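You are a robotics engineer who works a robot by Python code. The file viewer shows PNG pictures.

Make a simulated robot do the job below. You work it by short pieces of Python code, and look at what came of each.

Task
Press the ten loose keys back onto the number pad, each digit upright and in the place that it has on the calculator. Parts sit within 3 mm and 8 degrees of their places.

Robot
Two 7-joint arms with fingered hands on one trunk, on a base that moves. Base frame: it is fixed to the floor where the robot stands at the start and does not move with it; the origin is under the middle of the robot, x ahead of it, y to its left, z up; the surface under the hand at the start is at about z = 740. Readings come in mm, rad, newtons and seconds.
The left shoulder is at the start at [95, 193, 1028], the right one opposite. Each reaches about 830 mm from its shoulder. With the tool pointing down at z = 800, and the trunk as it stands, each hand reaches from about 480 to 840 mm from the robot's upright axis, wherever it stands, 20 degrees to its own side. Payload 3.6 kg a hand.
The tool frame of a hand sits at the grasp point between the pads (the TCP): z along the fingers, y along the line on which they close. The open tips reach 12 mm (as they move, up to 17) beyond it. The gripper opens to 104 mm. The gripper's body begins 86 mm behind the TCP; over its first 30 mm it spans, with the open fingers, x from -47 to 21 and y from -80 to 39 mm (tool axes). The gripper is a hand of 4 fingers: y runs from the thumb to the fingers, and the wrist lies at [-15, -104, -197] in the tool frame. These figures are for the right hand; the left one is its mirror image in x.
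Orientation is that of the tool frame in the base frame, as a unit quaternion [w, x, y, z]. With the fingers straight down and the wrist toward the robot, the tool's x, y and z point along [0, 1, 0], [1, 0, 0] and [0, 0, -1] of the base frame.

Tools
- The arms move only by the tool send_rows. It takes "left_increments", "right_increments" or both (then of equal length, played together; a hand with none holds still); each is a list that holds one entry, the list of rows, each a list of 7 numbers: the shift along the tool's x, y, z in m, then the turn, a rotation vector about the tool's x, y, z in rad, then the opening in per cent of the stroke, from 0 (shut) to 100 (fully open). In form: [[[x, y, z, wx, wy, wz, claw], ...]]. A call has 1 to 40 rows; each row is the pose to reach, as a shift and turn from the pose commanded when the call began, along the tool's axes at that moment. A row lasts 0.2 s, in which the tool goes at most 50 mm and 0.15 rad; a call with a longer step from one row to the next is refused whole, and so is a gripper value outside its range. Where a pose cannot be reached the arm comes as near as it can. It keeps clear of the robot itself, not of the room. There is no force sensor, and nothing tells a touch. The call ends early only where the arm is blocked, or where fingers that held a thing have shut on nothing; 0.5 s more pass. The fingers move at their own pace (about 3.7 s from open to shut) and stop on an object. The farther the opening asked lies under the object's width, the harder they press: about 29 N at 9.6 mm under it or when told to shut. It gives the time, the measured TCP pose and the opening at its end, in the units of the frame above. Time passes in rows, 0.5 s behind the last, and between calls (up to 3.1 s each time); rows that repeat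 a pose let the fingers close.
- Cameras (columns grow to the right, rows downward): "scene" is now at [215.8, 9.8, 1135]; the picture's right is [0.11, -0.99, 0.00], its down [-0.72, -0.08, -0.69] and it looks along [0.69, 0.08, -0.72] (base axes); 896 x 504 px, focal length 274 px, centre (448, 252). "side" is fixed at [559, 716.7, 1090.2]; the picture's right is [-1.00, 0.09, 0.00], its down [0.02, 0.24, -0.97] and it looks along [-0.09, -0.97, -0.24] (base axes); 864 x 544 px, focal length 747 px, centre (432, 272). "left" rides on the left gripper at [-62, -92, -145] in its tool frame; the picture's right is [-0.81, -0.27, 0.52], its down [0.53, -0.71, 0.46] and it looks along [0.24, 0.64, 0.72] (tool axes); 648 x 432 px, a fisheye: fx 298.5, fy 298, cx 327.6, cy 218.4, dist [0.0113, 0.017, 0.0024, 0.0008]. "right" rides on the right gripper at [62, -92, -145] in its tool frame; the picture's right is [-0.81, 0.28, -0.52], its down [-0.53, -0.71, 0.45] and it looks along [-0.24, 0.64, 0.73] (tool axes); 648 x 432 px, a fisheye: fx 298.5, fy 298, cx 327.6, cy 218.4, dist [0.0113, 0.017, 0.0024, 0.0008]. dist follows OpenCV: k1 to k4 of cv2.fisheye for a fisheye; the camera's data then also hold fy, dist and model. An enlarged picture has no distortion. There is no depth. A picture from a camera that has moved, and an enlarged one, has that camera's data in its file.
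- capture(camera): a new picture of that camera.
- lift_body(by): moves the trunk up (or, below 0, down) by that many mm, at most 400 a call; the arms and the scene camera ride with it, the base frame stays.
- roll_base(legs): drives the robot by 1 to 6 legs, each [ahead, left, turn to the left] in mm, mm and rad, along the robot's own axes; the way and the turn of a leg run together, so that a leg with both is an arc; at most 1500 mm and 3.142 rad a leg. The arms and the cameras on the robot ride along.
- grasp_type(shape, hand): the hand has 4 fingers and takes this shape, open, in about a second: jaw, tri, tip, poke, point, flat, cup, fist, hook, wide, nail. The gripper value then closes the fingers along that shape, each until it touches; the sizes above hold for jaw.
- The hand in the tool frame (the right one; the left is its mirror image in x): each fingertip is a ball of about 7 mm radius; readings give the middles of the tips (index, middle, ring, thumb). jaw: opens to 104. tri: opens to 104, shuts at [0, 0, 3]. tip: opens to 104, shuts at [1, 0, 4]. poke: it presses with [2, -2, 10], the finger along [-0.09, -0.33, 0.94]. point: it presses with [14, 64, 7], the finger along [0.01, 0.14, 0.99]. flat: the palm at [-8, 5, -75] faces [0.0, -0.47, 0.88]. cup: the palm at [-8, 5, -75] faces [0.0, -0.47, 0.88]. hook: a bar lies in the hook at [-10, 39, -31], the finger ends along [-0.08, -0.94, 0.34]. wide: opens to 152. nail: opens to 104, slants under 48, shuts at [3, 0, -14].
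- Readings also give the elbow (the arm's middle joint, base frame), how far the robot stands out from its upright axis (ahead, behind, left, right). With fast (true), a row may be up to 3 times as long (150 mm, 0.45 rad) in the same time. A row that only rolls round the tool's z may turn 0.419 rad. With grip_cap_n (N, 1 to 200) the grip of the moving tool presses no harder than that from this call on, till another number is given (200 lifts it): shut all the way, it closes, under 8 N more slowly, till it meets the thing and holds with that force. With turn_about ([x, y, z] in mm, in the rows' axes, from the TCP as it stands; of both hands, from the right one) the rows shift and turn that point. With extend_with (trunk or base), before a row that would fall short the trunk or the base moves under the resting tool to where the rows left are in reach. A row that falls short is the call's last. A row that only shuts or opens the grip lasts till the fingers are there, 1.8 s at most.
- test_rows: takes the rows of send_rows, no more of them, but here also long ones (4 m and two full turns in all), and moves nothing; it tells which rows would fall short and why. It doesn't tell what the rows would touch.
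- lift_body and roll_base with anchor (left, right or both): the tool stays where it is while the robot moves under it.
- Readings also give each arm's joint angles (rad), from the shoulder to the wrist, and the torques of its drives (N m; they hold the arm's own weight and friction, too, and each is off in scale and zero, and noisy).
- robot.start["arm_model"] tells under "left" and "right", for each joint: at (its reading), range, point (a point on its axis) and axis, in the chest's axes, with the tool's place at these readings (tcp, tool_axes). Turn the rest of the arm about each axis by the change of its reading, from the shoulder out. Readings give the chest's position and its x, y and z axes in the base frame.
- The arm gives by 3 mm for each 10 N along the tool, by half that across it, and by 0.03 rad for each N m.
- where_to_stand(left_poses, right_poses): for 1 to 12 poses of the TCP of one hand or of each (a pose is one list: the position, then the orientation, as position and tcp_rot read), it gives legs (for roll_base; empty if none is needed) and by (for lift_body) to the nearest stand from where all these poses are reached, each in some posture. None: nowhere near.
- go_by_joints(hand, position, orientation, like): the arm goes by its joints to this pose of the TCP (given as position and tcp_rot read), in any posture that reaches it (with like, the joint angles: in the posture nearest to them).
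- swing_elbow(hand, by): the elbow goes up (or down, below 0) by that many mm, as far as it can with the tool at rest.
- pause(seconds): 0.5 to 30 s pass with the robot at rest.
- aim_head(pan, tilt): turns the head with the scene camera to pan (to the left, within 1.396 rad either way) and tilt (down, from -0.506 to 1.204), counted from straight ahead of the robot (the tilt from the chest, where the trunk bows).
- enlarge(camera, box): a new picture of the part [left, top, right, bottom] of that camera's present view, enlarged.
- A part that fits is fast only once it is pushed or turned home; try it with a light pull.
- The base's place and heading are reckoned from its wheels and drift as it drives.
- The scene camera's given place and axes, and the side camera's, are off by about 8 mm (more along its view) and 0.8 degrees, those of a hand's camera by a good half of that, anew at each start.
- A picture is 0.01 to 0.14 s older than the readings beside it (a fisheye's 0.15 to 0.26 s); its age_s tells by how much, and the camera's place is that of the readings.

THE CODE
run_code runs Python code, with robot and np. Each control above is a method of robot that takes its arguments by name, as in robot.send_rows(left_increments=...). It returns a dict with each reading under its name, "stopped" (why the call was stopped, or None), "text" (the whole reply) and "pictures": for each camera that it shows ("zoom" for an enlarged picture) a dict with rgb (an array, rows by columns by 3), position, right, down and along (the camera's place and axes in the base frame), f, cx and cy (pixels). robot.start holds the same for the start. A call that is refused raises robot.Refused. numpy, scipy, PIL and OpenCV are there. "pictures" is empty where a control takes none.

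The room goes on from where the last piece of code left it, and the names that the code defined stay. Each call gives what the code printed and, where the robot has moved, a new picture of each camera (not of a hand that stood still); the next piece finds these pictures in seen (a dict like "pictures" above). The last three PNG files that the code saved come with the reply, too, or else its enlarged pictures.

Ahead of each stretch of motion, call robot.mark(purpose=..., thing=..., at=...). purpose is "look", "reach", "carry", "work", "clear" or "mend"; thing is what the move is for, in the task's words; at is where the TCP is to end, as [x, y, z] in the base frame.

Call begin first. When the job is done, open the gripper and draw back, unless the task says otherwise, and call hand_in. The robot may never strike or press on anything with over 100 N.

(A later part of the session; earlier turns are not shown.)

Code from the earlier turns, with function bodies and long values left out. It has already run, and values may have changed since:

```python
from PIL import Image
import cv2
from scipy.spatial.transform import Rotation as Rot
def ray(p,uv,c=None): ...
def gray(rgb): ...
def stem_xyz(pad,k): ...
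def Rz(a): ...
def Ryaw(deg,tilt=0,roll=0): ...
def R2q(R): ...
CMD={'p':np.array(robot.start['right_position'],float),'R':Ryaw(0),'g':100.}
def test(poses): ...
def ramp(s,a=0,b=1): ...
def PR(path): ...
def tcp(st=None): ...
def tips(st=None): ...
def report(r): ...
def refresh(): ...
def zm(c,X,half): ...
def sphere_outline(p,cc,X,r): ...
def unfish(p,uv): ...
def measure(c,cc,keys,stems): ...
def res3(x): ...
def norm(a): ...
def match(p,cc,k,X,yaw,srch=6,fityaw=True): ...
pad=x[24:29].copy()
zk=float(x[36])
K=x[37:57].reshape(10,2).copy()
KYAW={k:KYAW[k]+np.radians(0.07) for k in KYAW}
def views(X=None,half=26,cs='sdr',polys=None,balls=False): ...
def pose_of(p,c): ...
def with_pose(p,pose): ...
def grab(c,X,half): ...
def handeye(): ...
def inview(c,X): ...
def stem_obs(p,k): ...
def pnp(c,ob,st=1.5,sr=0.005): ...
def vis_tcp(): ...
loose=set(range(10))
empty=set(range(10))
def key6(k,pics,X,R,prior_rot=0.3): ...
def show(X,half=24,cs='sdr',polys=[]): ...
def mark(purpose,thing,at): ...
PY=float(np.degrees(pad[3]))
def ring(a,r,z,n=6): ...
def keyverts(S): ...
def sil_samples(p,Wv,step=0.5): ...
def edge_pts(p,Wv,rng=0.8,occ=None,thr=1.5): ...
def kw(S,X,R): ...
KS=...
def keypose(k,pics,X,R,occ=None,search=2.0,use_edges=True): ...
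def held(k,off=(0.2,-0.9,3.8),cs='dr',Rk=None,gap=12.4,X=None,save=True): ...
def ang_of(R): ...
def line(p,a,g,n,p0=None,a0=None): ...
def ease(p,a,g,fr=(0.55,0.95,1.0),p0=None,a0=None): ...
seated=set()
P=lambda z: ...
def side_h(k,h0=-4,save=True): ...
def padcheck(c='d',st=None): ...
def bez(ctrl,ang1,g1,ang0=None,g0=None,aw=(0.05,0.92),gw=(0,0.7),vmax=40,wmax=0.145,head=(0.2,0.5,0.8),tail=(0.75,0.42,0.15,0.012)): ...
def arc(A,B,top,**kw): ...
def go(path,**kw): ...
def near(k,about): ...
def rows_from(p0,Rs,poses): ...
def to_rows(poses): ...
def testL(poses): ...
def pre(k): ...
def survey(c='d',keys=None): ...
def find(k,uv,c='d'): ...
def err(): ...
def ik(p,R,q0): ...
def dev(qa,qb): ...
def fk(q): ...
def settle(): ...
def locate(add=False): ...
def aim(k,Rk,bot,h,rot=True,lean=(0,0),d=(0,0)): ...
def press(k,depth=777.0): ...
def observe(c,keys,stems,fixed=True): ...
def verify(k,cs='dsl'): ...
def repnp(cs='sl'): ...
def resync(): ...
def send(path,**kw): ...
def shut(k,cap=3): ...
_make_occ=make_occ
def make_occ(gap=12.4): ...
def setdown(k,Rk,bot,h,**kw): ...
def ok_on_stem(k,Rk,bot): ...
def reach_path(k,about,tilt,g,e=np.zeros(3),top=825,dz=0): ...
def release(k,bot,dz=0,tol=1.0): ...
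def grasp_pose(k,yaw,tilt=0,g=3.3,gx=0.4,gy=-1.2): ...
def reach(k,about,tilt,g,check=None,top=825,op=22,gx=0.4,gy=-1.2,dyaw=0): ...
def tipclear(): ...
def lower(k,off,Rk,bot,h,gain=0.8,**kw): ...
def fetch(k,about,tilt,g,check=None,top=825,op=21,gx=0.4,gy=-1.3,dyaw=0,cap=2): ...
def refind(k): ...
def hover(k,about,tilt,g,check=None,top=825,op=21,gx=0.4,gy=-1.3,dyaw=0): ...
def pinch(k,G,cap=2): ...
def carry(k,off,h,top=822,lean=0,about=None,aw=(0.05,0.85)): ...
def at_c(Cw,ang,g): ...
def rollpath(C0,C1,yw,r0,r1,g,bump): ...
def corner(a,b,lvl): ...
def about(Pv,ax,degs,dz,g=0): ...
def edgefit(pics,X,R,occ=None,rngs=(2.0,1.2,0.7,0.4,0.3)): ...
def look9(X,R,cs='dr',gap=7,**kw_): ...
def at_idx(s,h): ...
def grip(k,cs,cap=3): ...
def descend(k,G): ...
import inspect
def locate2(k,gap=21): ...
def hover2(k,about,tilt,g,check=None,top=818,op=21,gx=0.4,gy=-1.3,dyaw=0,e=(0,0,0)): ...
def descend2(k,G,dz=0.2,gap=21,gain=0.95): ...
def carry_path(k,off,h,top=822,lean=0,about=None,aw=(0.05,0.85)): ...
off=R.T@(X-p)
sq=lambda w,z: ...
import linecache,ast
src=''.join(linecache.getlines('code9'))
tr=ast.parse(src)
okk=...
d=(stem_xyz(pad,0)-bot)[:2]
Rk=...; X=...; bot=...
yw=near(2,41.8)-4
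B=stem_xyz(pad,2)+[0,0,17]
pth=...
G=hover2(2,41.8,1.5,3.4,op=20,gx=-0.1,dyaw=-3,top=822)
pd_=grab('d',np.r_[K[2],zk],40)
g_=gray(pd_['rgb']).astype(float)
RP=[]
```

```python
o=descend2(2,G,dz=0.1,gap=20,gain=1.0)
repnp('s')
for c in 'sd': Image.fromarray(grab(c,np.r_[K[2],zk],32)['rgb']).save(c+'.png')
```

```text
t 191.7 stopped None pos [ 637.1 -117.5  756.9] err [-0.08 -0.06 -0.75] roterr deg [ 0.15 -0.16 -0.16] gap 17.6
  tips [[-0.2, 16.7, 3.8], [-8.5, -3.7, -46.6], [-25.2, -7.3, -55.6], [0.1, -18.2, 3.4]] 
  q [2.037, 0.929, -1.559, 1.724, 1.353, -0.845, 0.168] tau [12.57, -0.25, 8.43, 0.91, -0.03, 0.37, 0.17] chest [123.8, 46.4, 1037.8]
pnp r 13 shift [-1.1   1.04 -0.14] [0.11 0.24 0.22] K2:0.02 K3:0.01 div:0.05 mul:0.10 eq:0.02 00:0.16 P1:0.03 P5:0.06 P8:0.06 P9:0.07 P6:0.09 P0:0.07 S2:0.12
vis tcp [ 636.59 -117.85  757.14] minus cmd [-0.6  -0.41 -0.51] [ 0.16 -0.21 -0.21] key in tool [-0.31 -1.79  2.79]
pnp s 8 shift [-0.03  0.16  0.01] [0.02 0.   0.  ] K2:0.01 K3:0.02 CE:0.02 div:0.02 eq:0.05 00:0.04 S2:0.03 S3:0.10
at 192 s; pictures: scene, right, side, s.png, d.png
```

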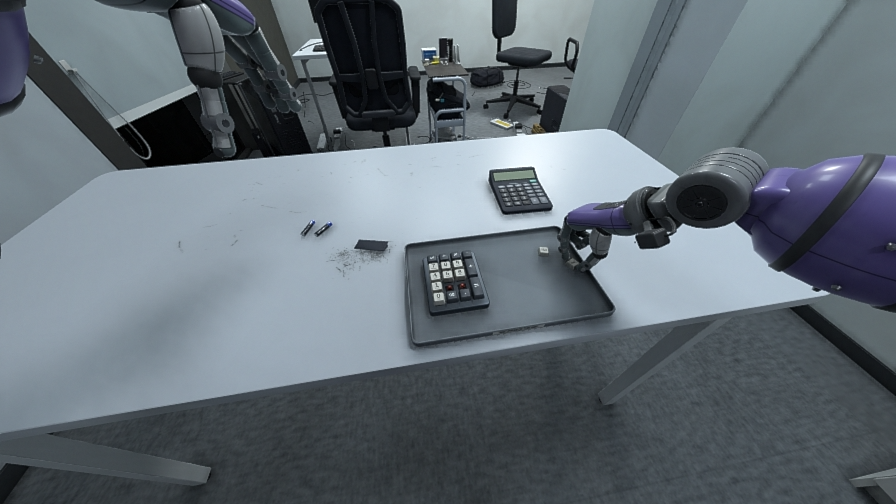

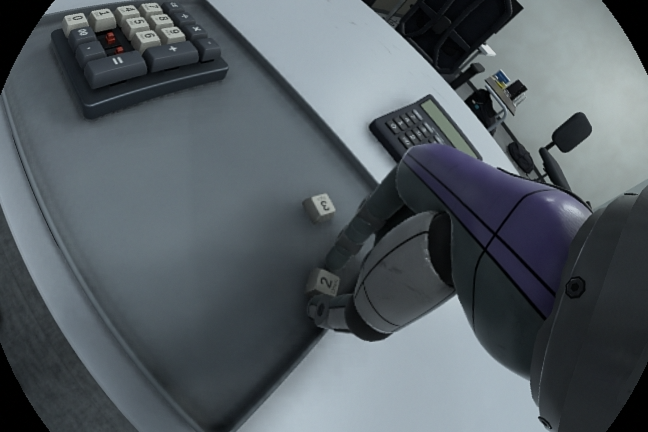

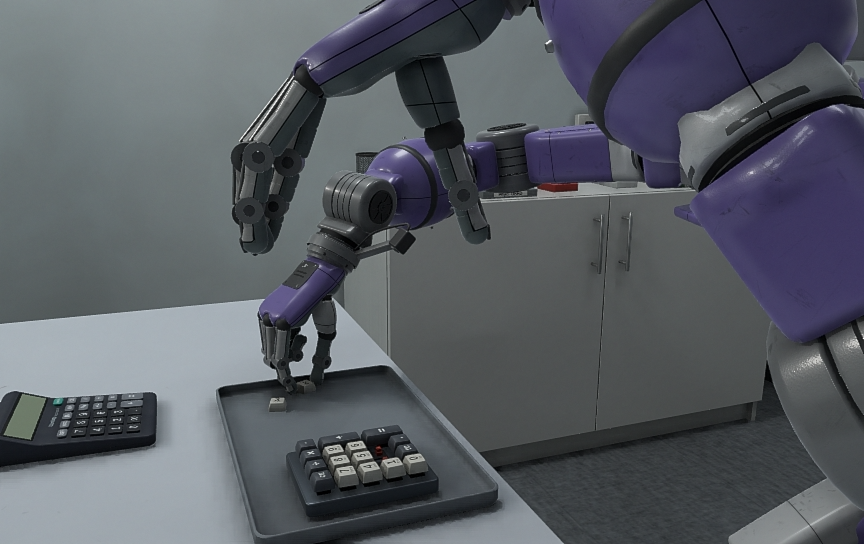

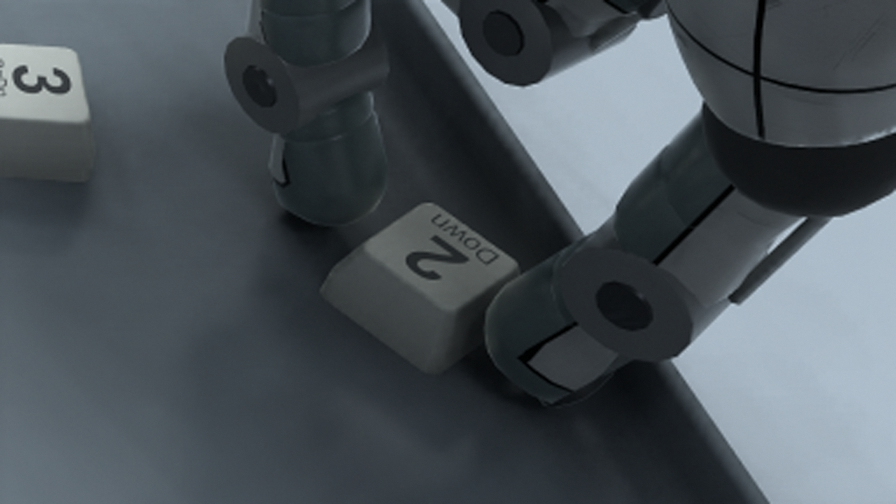

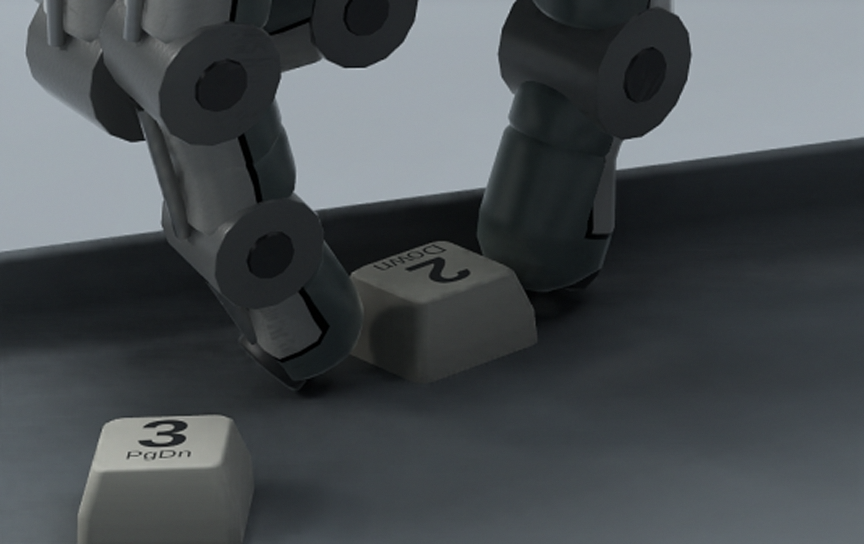

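```python
def grip2(k,cs,dz=0,cap=3):
    p1=CMD['p']+[0,0,dz]
    p,R=vis_tcp();off=R.T@(np.r_[K[k],zk]-p)+[0,0,0.4+dz]
    r=send(([(p1,CMD['ang'],CMD['g'])] if dz else [])+[(p1,CMD['ang'],0)],grip_cap_n=cap);loose.discard(k);assert r['right_finger_gap']>6
    mark('carry','key %d'%k,stem_xyz(pad,k)+[0,0,16])
    r=send([(CMD['p']+[0,0,z],CMD['ang'],0) for z in (1.5,4.5)]);settle();locate()
    if 's' in cs: repnp('s')
    X,Rk,bot=held(k,off,Rk=Rz(KYAW[k]),cs=cs)
    p,R=vis_tcp();off=R.T@(X-p);KYAW[k]=np.arctan2(Rk[1,0],Rk[0,0]);print('lean in hand (hand fwd,left)',np.degrees(Rz(np.radians(CMD['ang'][0])).T@Rot.from_matrix(Rk@Rz(KYAW[k]).T).as_rotvec()))
    return off,Rk
off,Rk=grip2(2,'dsr',dz=0.5);print(off,np.degrees(KYAW[2]))
```

```text
t 193.5 stopped None pos [ 636.4 -118.3  758.4] err [-0.78 -0.86  0.25] roterr deg [ 0.3  -0.11 -0.26] gap 9.1
  tips [[0.7, 11.5, 3.9], [-8.8, -4.5, -51.1], [-25.2, -7.1, -59.6], [0.4, -12.9, 2.9]] 
  q [2.047, 0.929, -1.573, 1.724, 1.358, -0.838, 0.169] tau [13.32, 1.1, 8.05, 0.8, 0.02, 0.31, 0.15] chest [124.0, 47.1, 1040.3]
t 194.2 stopped None pos [ 636.7 -117.1  761.6] err [-0.48  0.34 -1.05] roterr deg [ 0.15 -0.16 -0.16] gap 9.2
  tips [[0.7, 11.5, 3.9], [-9.6, -3.7, -53.1], [-24.7, -5.9, -60.0], [0.4, -12.9, 2.9]] 
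  q [2.053, 0.93, -1.569, 1.728, 1.361, -0.848, 0.169] tau [14.03, 0.82, 8.84, 1.23, 0.01, 0.39, 0.11] chest [124.1, 47.1, 1040.3]
pnp r 13 shift [-1.37  0.95 -0.59] [0.03 0.23 0.23] K3:0.03 div:0.04 mul:0.03 eq:0.03 00:0.16 P4:0.01 P1:0.03 P5:0.05 P8:0.03 P9:0.07 P6:0.13 P0:0.10 S2:0.14
vis tcp [ 636.01 -117.94  762.3 ] minus cmd [-1.17 -0.51 -0.35] [ 0.11 -0.17 -0.25]
pnp s 7 shift [-0.13 -0.44 -1.05] [0.03 0.01 0.  ] K3:0.01 CE:0.00 div:0.01 eq:0.05 00:0.04 S2:0.03 S3:0.11
key 2 in tool [-0.33 -0.25  4.95] rot vs pad (about up,left,z) [  0.35  -0.28 115.79] bottom-stem (up,left,z) [  25.98 -231.39  -20.32] top z 757.35 [0.94 0.96 0.94] [(83.0, 0.04), (86.0, 0.09), (56.0, 0.1)]
lean in hand (hand fwd,left) [ 0.38 -0.02 -0.  ]
[-0.33 -0.25  4.95] 132.10920884702884
at 195 s; pictures: scene, right, side, d.png, s.png, r.png
```

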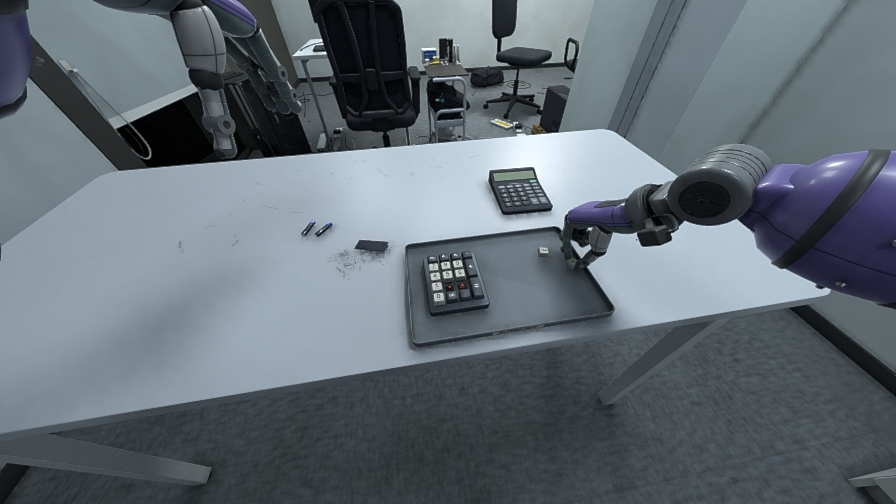

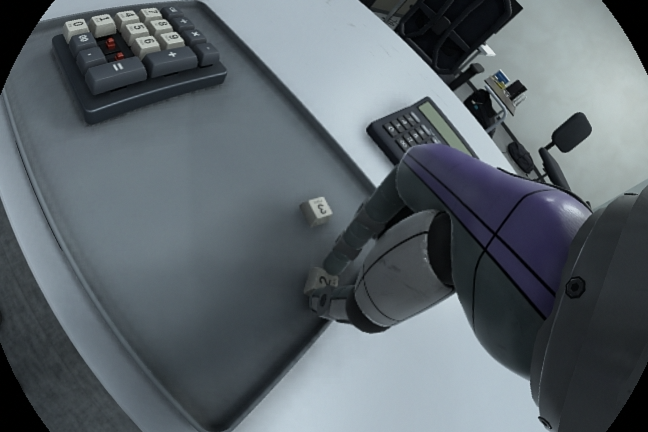

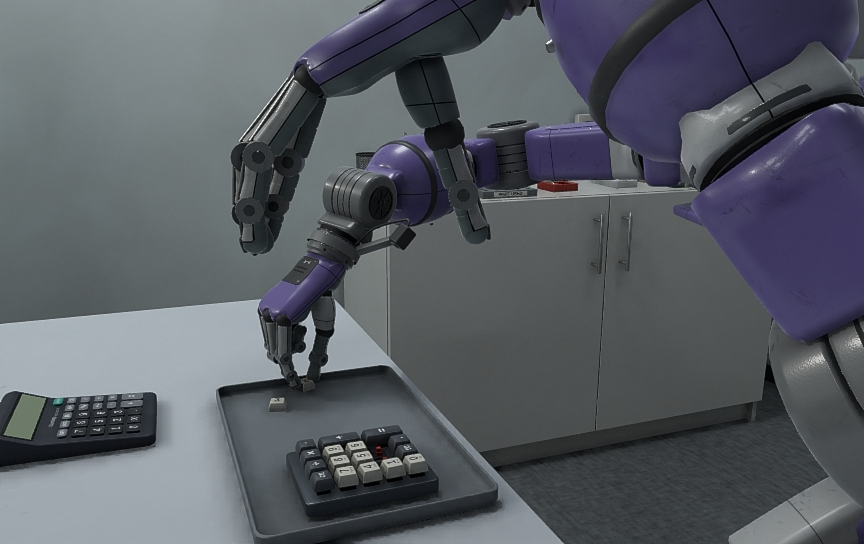

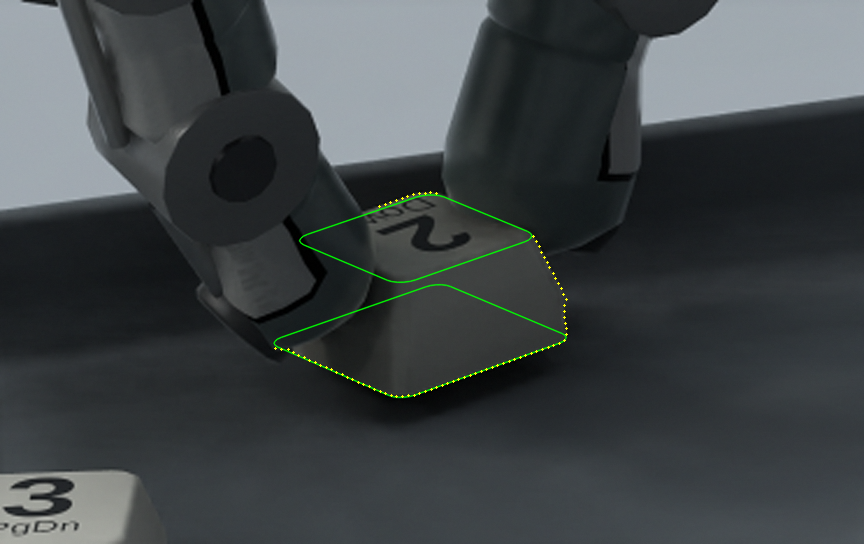

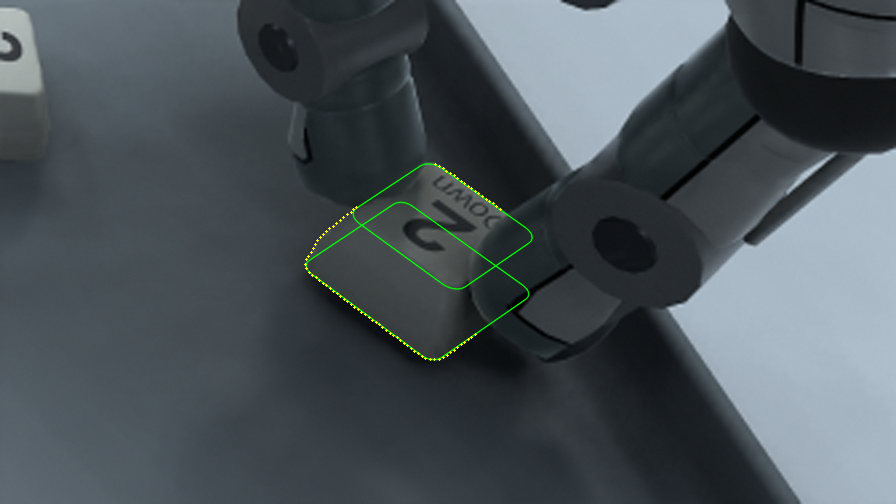

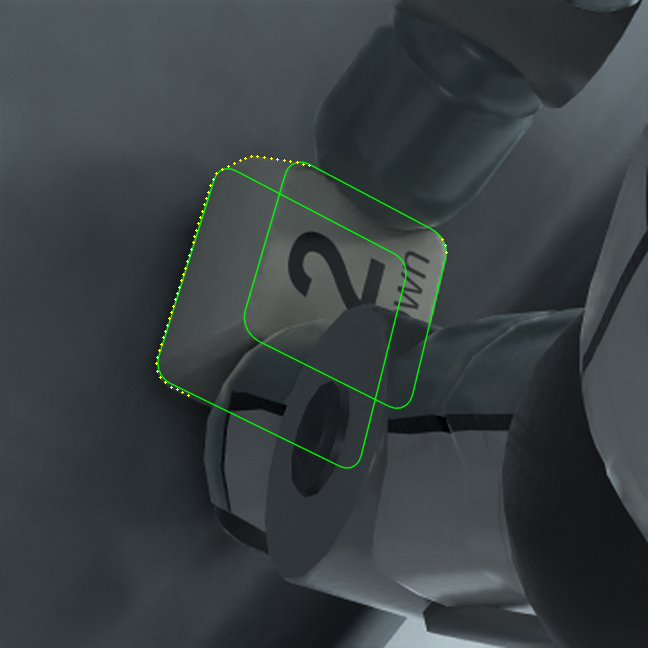

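```python
p0=CMD['p'].copy();a=CMD['ang'].copy()
mark('mend','key 2',p0-[0,0,5])
a2=np.array([a[0]+1.5,0.0,0.0])
r=go([(p0-[0,0,2],a,0),(p0-[0,0,2.8],a,0),(p0-[0,0,2.8],a,19),(p0-[0,0,4.2],(a+2*a2)/3,19),(p0-[0,0,4.9],a2,19)]);settle()
locate();repnp('s')
X,Rk,bot=held(2,X=np.r_[X[:2],zk],Rk=Rz(KYAW[2]),gap=17,cs='dsr')
K[2]=X[:2].copy();KYAW[2]=np.arctan2(Rk[1,0],Rk[0,0]);loose.add(2);print(K[2],np.degrees(KYAW[2]),zk)
```

```text
t 196.9 stopped None pos [ 636.6 -118.7  758.5] err [-0.58 -1.26  0.75] roterr deg [-0.15 -0.06 -0.27] gap 16.6
  tips [[-0.1, 17.4, 3.3], [-8.6, -3.9, -47.8], [-25.2, -6.9, -54.9], [0.0, -17.6, 3.4]] 
  q [2.035, 0.939, -1.566, 1.728, 1.368, -0.817, 0.133] tau [12.83, 1.17, 8.69, 1.1, -0.06, 0.53, 0.12] chest [124.2, 47.1, 1040.3]
pnp r 12 shift [-0.71 -0.56 -0.62] [-0.38  0.17  0.21] K3:0.03 div:0.04 mul:0.03 eq:0.01 00:0.17 P1:0.02 P5:0.10 P8:0.04 P9:0.01 P6:0.05 P0:0.05 S2:0.06
vis tcp [ 636.26 -118.02  757.95] minus cmd [-0.92 -0.58  0.2 ] [-0.18  0.06 -0.42]
pnp s 7 shift [ 0.02 -0.13 -0.04] [-0.01 -0.   -0.  ] K3:0.00 CE:0.01 div:0.01 eq:0.05 00:0.04 S2:0.04 S3:0.09
key 2 in tool [252.09  58.17   4.2 ] rot vs pad (about up,left,z) [  9.25   0.89 108.24] bottom-stem (up,left,z) [-22.31  23.83 -24.4 ] top z 753.17 [ 0.01 -0.08  0.2 ] [(32.0, 0.11), (21.0, 0.1), (14.0, 0.09)]
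[519.19 112.67] 124.48344685589599 754.3856057479122
at 197 s; pictures: scene, right, side, d.png, s.png, r.png
```

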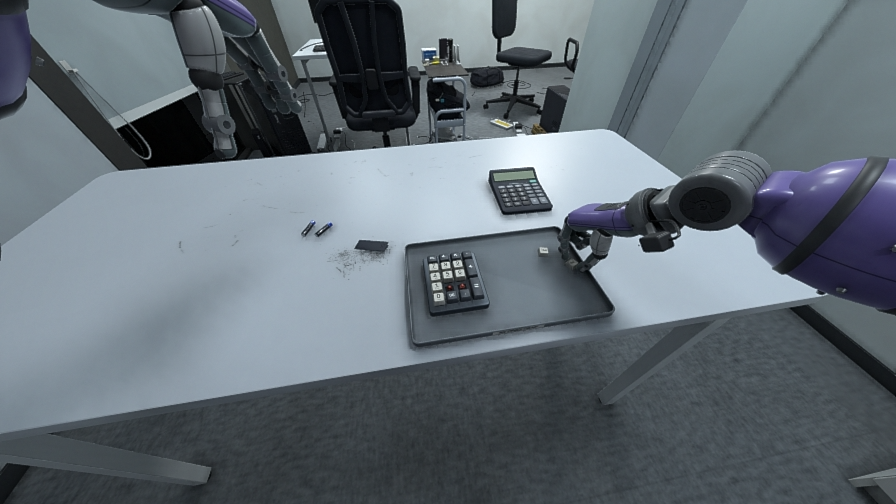

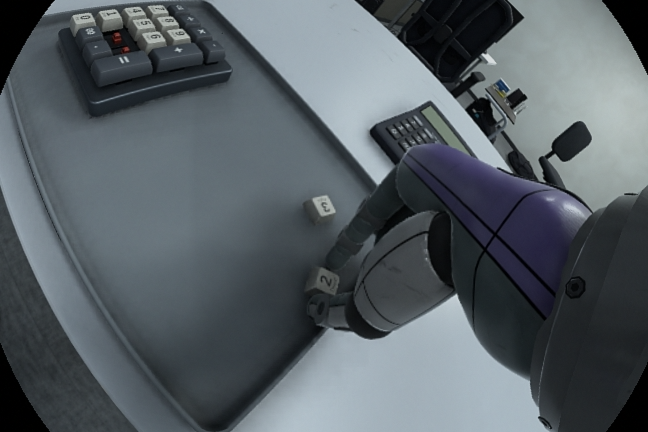

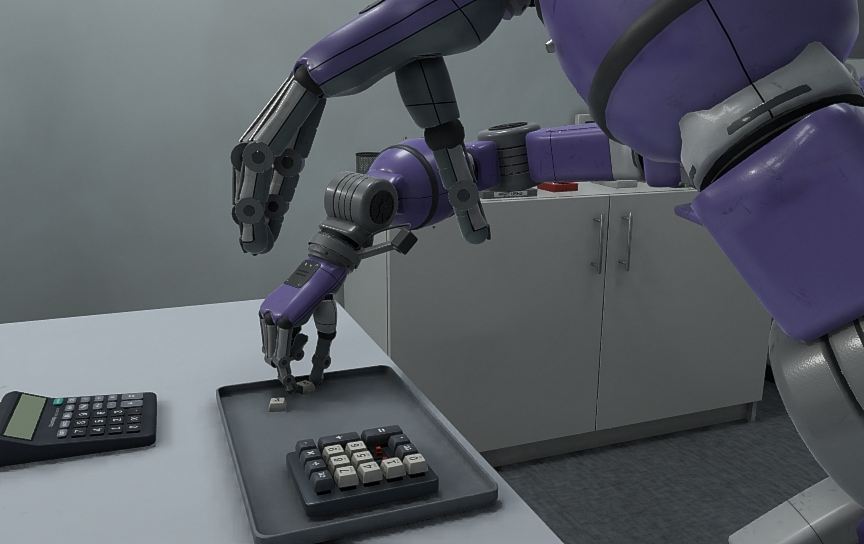

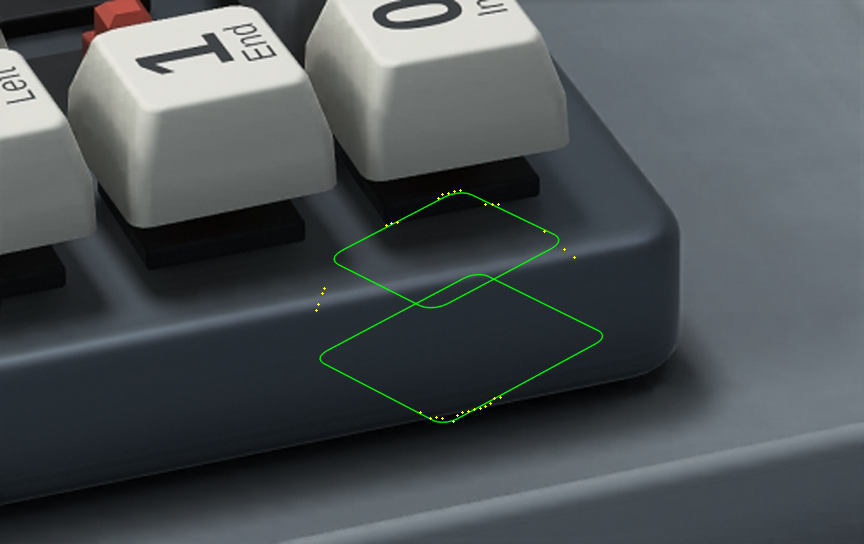

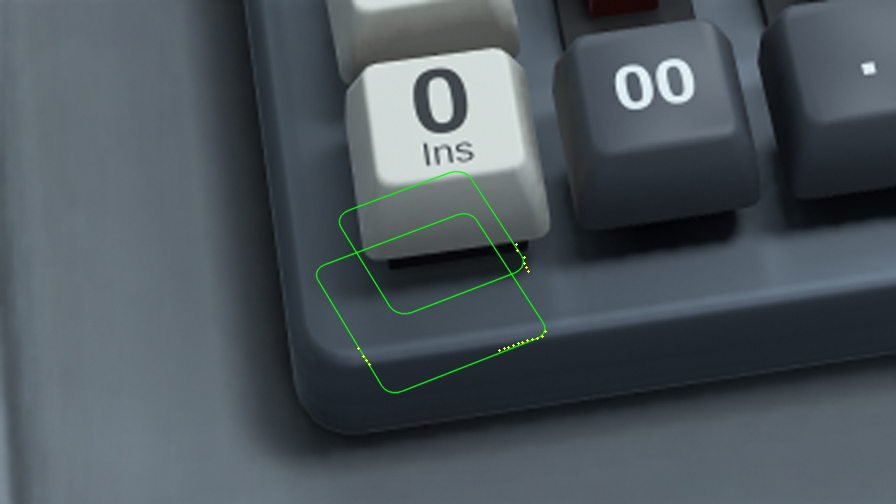

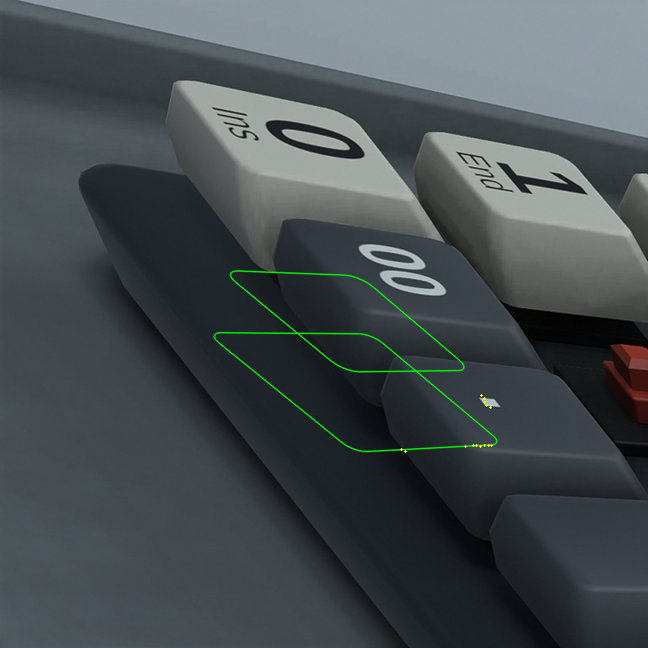

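```python
X,Rk,bot=held(2,X=np.r_[635.9,-118.5,zk],Rk=Rz(np.radians(132.1)),gap=17,cs='dsr')
K[2]=X[:2].copy();KYAW[2]=np.arctan2(Rk[1,0],Rk[0,0]);print(K[2],np.degrees(KYAW[2]),zk)
```

```text
key 2 in tool [-0.14 -0.43  3.55] rot vs pad (about up,left,z) [  0.56  -0.28 116.55] bottom-stem (up,left,z) [  26.04 -231.39  -23.26] top z 754.41 [0.94 0.98 0.98] [(105.0, 0.04), (121.0, 0.04), (90.0, 0.07)]
[ 636.02 -118.41] 132.86714002985707 754.3856057479122
at 197 s; pictures: d.png, s.png, r.png
```

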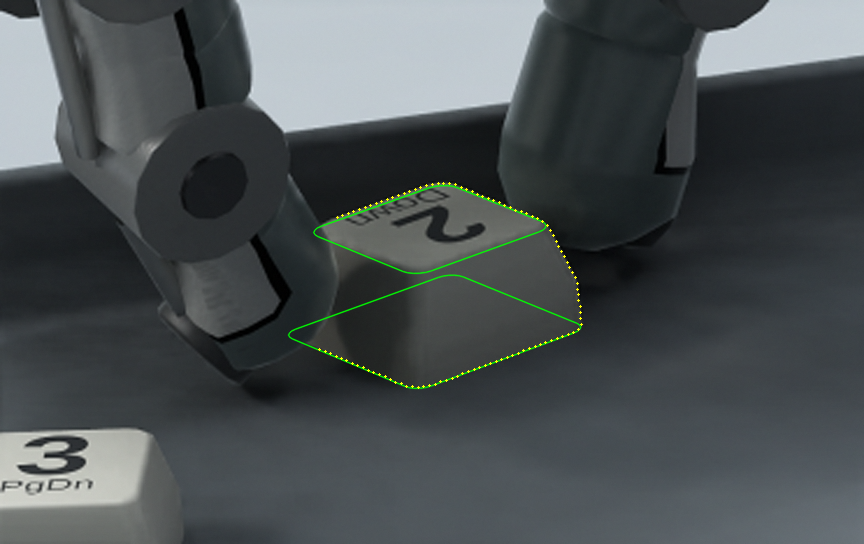

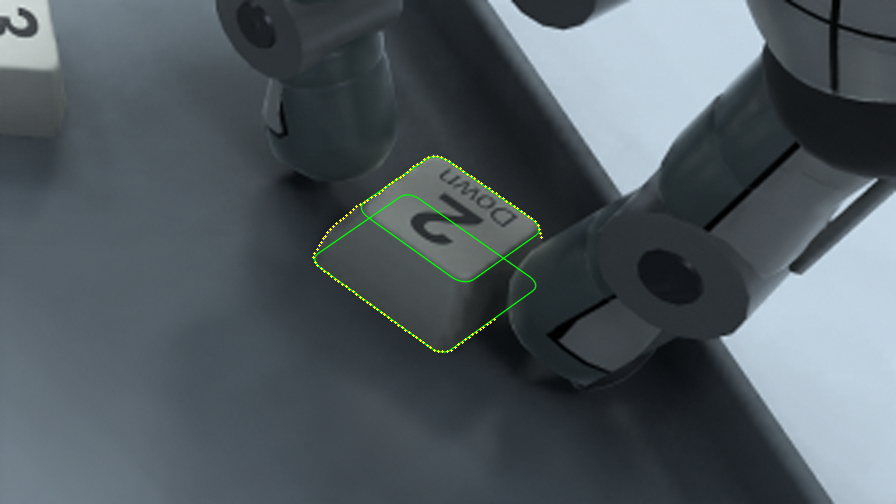

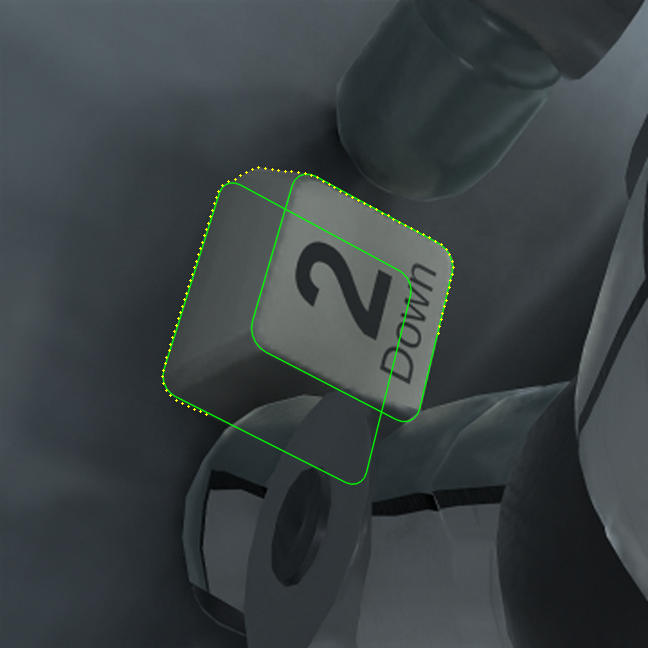

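```python
off,Rk=grip2(2,'dsr',dz=-0.4);print(off,np.degrees(KYAW[2]))
```

```text
t 198.7 stopped None pos [ 637.6 -118.7  756.3] err [ 0.42 -1.26 -1.05] roterr deg [-0.15 -0.06 -0.27] gap 10.0
  tips [[0.9, 13.2, 4.1], [-8.3, -3.5, -52.2], [-25.0, -7.7, -60.0], [-0.1, -14.1, 2.7]] 
  q [2.033, 0.939, -1.566, 1.726, 1.367, -0.815, 0.133] tau [12.99, 0.62, 8.78, 0.81, -0.01, 0.37, 0.14] chest [124.2, 47.1, 1040.3]
t 199.4 stopped None pos [ 636.8 -117.9  761.5] err [-0.38 -0.46 -0.35] roterr deg [-0.15 -0.06 -0.27] gap 10.0
  tips [[0.9, 13.2, 4.1], [-7.6, -3.7, -52.8], [-25.2, -6.3, -61.1], [-0.2, -12.5, 3.1]] 
  q [2.04, 0.941, -1.56, 1.731, 1.372, -0.824, 0.133] tau [13.45, 0.99, 8.94, 0.88, 0.03, 0.41, 0.09] chest [124.2, 47.1, 1040.3]
pnp r 14 shift [-1.11 -0.24 -0.53] [-0.41  0.22  0.2 ] K3:0.04 div:0.04 mul:0.05 eq:0.02 00:0.20 P4:0.02 P1:0.04 P5:0.06 P7:0.02 P8:0.03 P9:0.04 P6:0.09 P0:0.05 S2:0.13
vis tcp [ 636.03 -118.26  761.67] minus cmd [-1.15 -0.83 -0.18] [-0.22  0.04 -0.46]
pnp s 7 shift [ 0.02 -0.04 -0.01] [-0.01 -0.   -0.  ] K3:0.00 CE:0.01 div:0.01 eq:0.05 00:0.04 S2:0.03 S3:0.11
key 2 in tool [ 0.16 -0.29  3.04] rot vs pad (about up,left,z) [  1.29   0.24 115.97] bottom-stem (up,left,z) [  25.62 -231.23  -19.03] top z 758.63 [0.95 0.98 0.96] [(74.0, 0.04), (87.0, 0.08), (56.0, 0.1)]
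lean in hand (hand fwd,left) [0.78 0.77 0.01]
[ 0.16 -0.29  3.04] 132.28214970109212
at 200 s; pictures: scene, right, side, d.png, s.png, r.png
```

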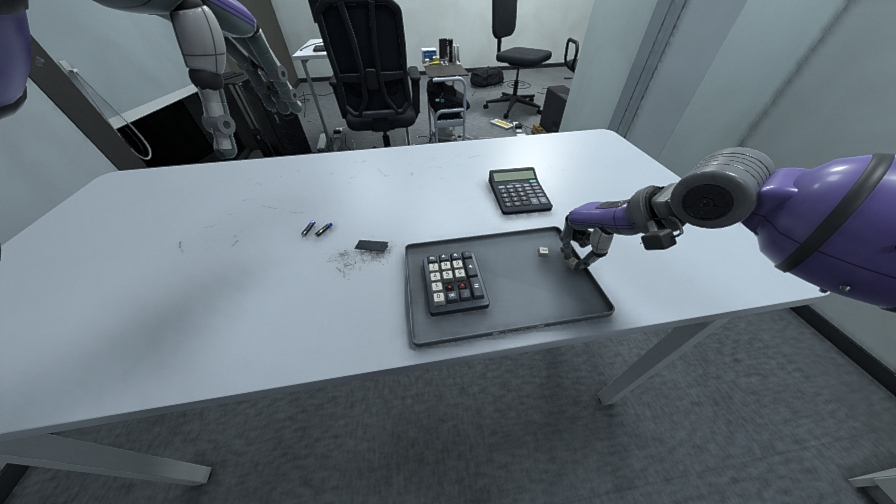

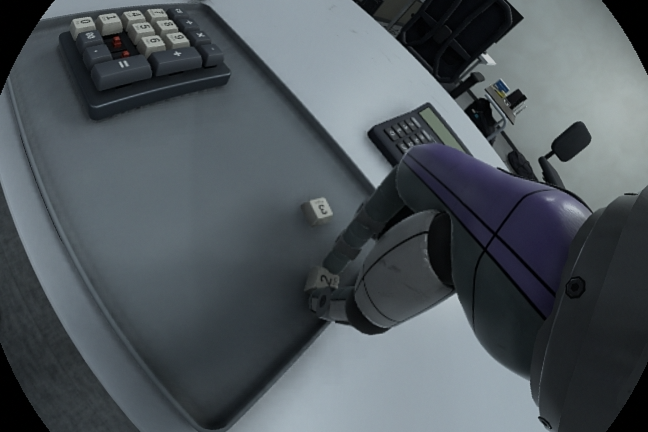

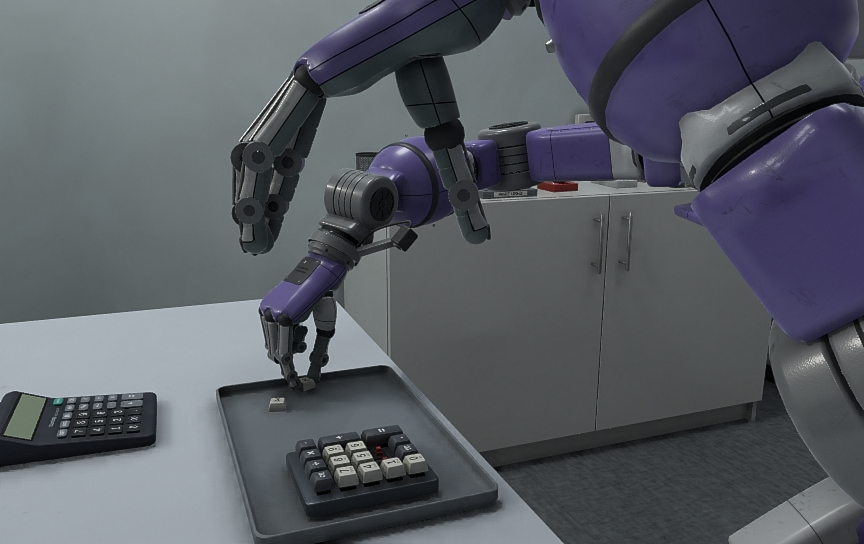

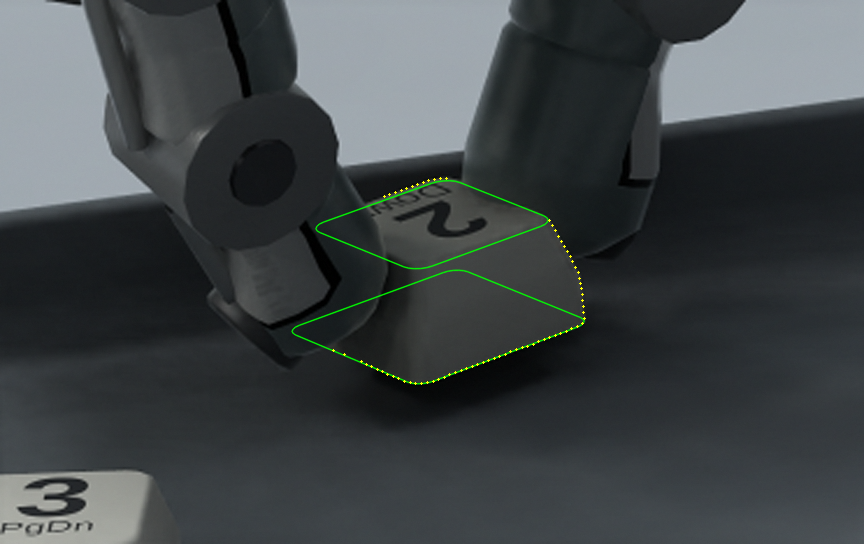

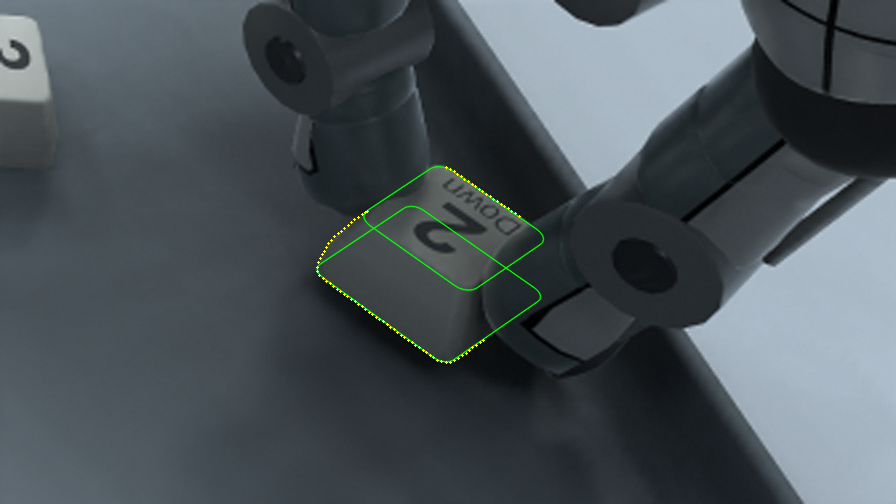

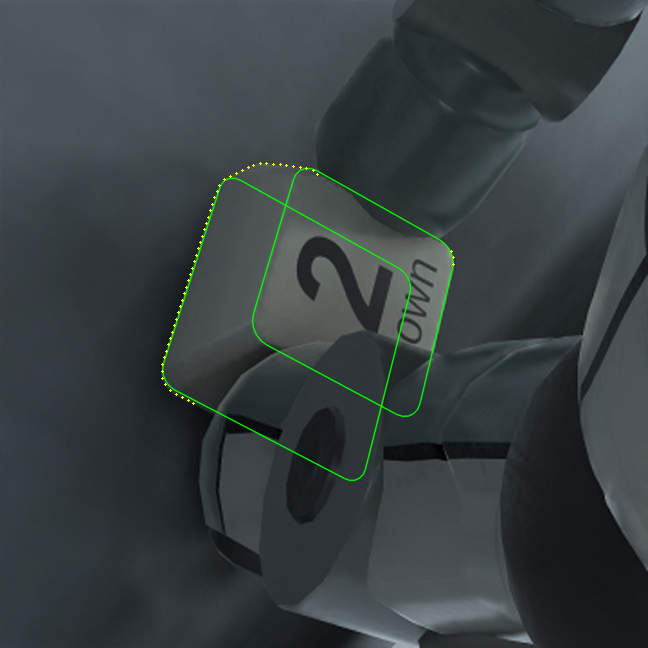

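```python
EPAD=np.array([0.0,0.0,0.0]);CS='r'
pth=carry_path(2,off,5.8,top=812,lean=-4.5,about=PY-90);print(len(pth),test(PR(pth)))
for p,a,g in pth[-9:]:
    R=Ryaw(*a);q=[Rz(pad[3]).T@(p+R@v-stem_xyz(pad,2))-[0,0,6] for v in (np.array([0,14.5,12.4]),np.array([0,-18.5,12.0]))]
    print(np.round(p,1),np.round(a,1),np.round(q[0],1),np.round(q[1],1))
Rk0=Ryaw(*pth[-1][1])@CMD['R'].T@Rk
mark('carry','key 2',pth[-1][0]-[0,0,3])
r=go(pth);settle();locate();repnp('sl')
X,Rk,bot=held(2,off,Rk=Rk0,cs='sr');print(tipclear())
```

```text
20 every row is in reach
right fingertips at the last pose, as now bent (base frame): [[550.0, 83.0, 781.0], [538.0, 93.0, 839.0], [521.0, 90.0, 847.0], [542.0, 108.0, 784.0]]
[592.3 -12.8 806.5] [-27.5   2.6   0. ] [  23.9 -127.5   19.7] [   0.1 -104.6   21.6]
[586.1   1.8 806.8] [-35.8   3.    0. ] [  20.4 -113.    19.9] [  0.2 -87.   22. ]
[579.7  16.7 806.8] [-44.1   3.3   0. ] [ 16.8 -98.   19.8] [  0.6 -69.3  22.1]
[573.1  32.  806.3] [-52.4   3.6   0. ] [ 13.  -82.2  19.3] [  1.  -51.5  21.7]
[566.3  48.1 805.3] [-60.7   3.9   0. ] [  9.  -65.4  18.2] [  1.6 -33.3  20.8]
[558.8  65.5 803.3] [-69.    4.2   0. ] [  4.8 -46.8  16.1] [  2.1 -14.   19. ]
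[552.1  81.2 799.9] [-74.8   4.5   0. ] [  1.3 -29.8  12.6] [ 2.   3.1 15.6]
[546.7  93.7 792.1] [-75.6   4.5   0. ] [ -0.5 -16.3   4.9] [ 0.6 16.6  7.9]
[546.1  95.1 786.4] [-75.6   4.5   0. ] [ -0.7 -14.8  -0.8] [ 0.5 18.1  2.2]
t 204.3 stopped None pos [546.1  95.5 786. ] err [-0.02  0.4  -0.44] roterr deg [ 0.1   0.15 -0.22] gap 10.0
  tips [[0.9, 13.2, 4.1], [-7.6, -3.7, -52.8], [-25.2, -6.3, -61.1], [-0.2, -12.5, 3.1]] 
  q [2.269, -0.045, -1.759, 1.431, 1.461, -1.92, 2.772] tau [14.56, 0.14, 7.18, 0.19, -0.3, -0.62, 0.08] chest [124.3, 47.0, 1040.2]
pnp r 9 shift [ 0.22 -1.74  0.96] [-0.28  0.01  0.08] K3:0.01 CE:0.01 div:0.02 P4:0.02 P5:0.01 P7:0.04 P8:0.01 P9:0.01 P6:0.03
vis tcp [546.52  93.98 786.29] minus cmd [ 0.4  -1.12 -0.16] [ 0.18  0.1  -0.21]
key 2 in tool [ 0.35 -0.62  2.61] rot vs pad (about up,left,z) [ 5.86 -1.56  0.38] bottom-stem (up,left,z) [ 0.51 -0.65  6.12] top z 783.73 [0.39 0.98] [(65.0, 0.07), (57.0, 0.04)]
[-1.01, 2.1]
at 205 s; pictures: scene, right, side, s.png, r.png
```

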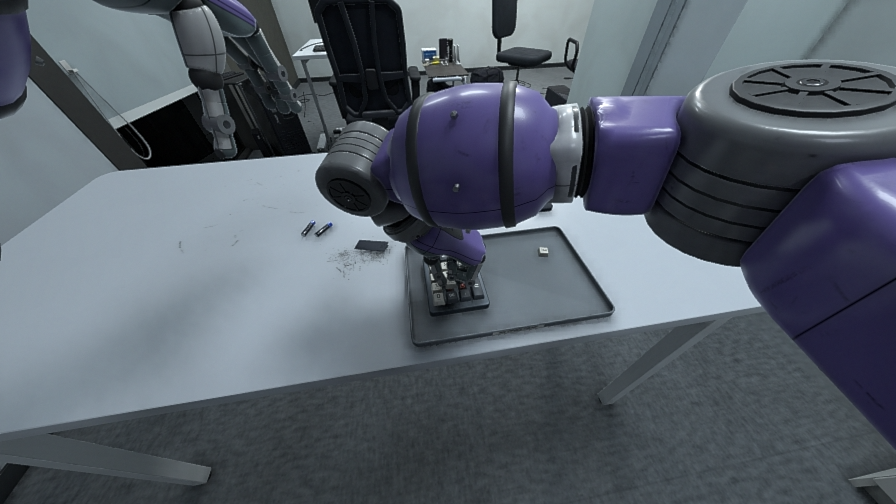

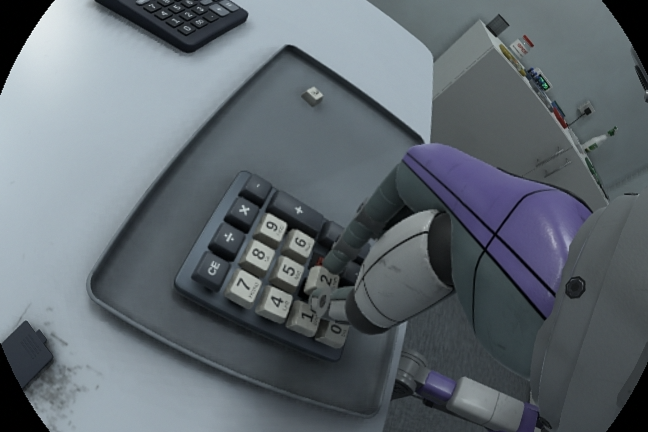

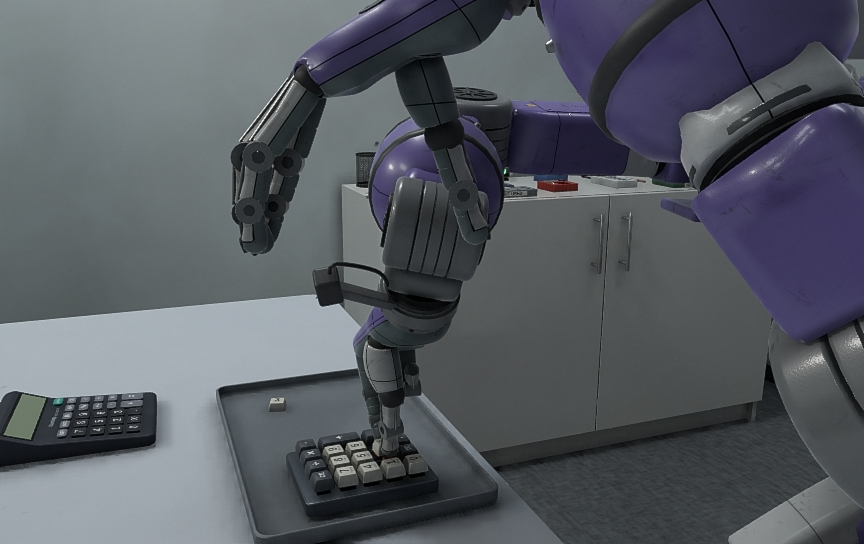

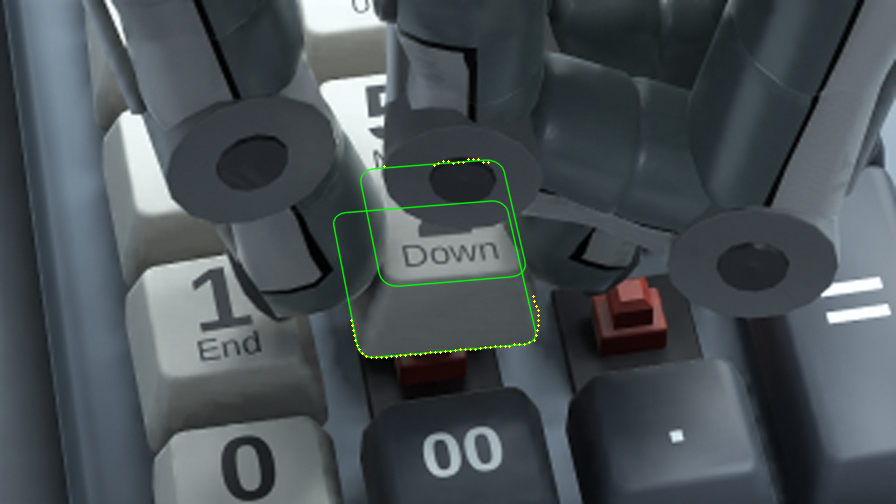

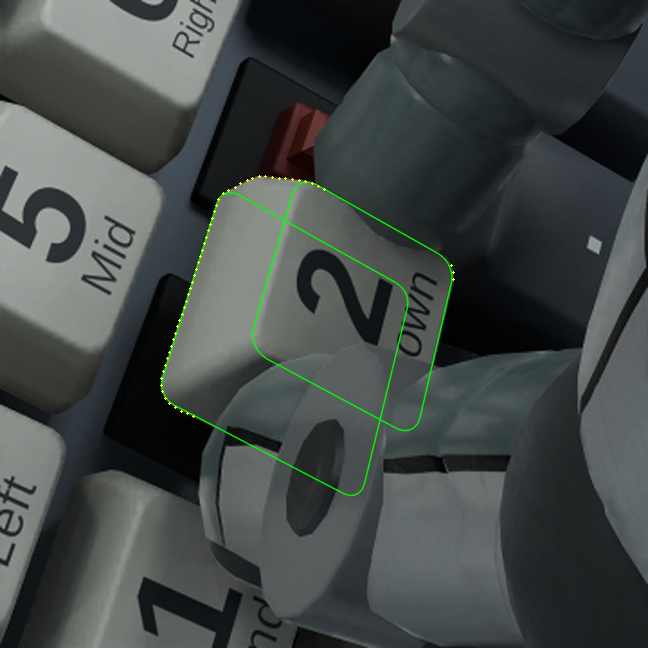

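```python
def repnp2(c):
    ob=observe(c,sorted(loose),sorted(empty));print([o[0] for o in ob])
    if len(ob)>=3: pnp(c,ob,0.6,0.002)
if '_make_occ0' not in globals(): _make_occ0=_make_occ
def _make_occ(gap=12.4):
    o1=_make_occ0(gap);p0,R=vis_tcp();cs=[]
    for a_,b_ in (((-8,-4,-52),(-8,25,-45)),((-25,-6.5,-60),(-25,25,-50))):
        for s_ in np.linspace(0,1,6): cs.append(p0+R@(np.array(a_)*(1-s_)+s_*np.array(b_)))
    cs=np.array(cs)
    def occ(p,Q):
        d=p['position']-Q;d/=np.linalg.norm(d,axis=-1,keepdims=True)
        v=cs[None]-Q[:,None];t=np.clip((v*d[:,None]).sum(-1),0,None)
        m=o1(p,Q)
        if MASK is not None and p['rgb'].shape[1]==896:
            m|=np.linalg.norm(np.cross(MASK[0](p0,R)-Q,d),axis=-1)<MASK[1]
        return m
    return occ
repnp2('s')
p0,R=vis_tcp();ps_=grab('s',p0+R@off-[0,0,5],22);t_,d_=ray(ps_,np.array([462,178.]));Mw=t_+d_*(np.linalg.norm(p0-t_)-45);Mt=R.T@(Mw-p0);print(Mt)
MASK=(lambda p0,R:p0+R@Mt,7.5)
Xa,Ra,ba=held(2,off,Rk=Rk0,cs='dr')
X,Rk,bot=held(2,off,Rk=Rk0,cs='dsr')
Xp=p0+R@off;print('from pick',Rz(pad[3]).T@(Xp-KS[5]*Rk0[:,2]-stem_xyz(pad,2)))
```

```text
['K3', '00']
[-26.19  -5.19 -36.31]
key 2 in tool [ 0.31 -0.6   2.7 ] rot vs pad (about up,left,z) [ 5.3  -1.97  0.32] bottom-stem (up,left,z) [ 0.54 -0.76  6.03] top z 783.65 [0.98] [(51.0, 0.03), (57.0, 0.03)]
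key 2 in tool [ 0.33 -0.63  2.65] rot vs pad (about up,left,z) [ 5.3  -1.8   0.36] bottom-stem (up,left,z) [ 0.53 -0.74  6.07] top z 783.69 [0.98] [(51.0, 0.04), (52.0, 0.05), (57.0, 0.03)]
from pick [ 0.21 -1.05  5.66]
at 205 s; pictures: d.png, s.png, r.png
```

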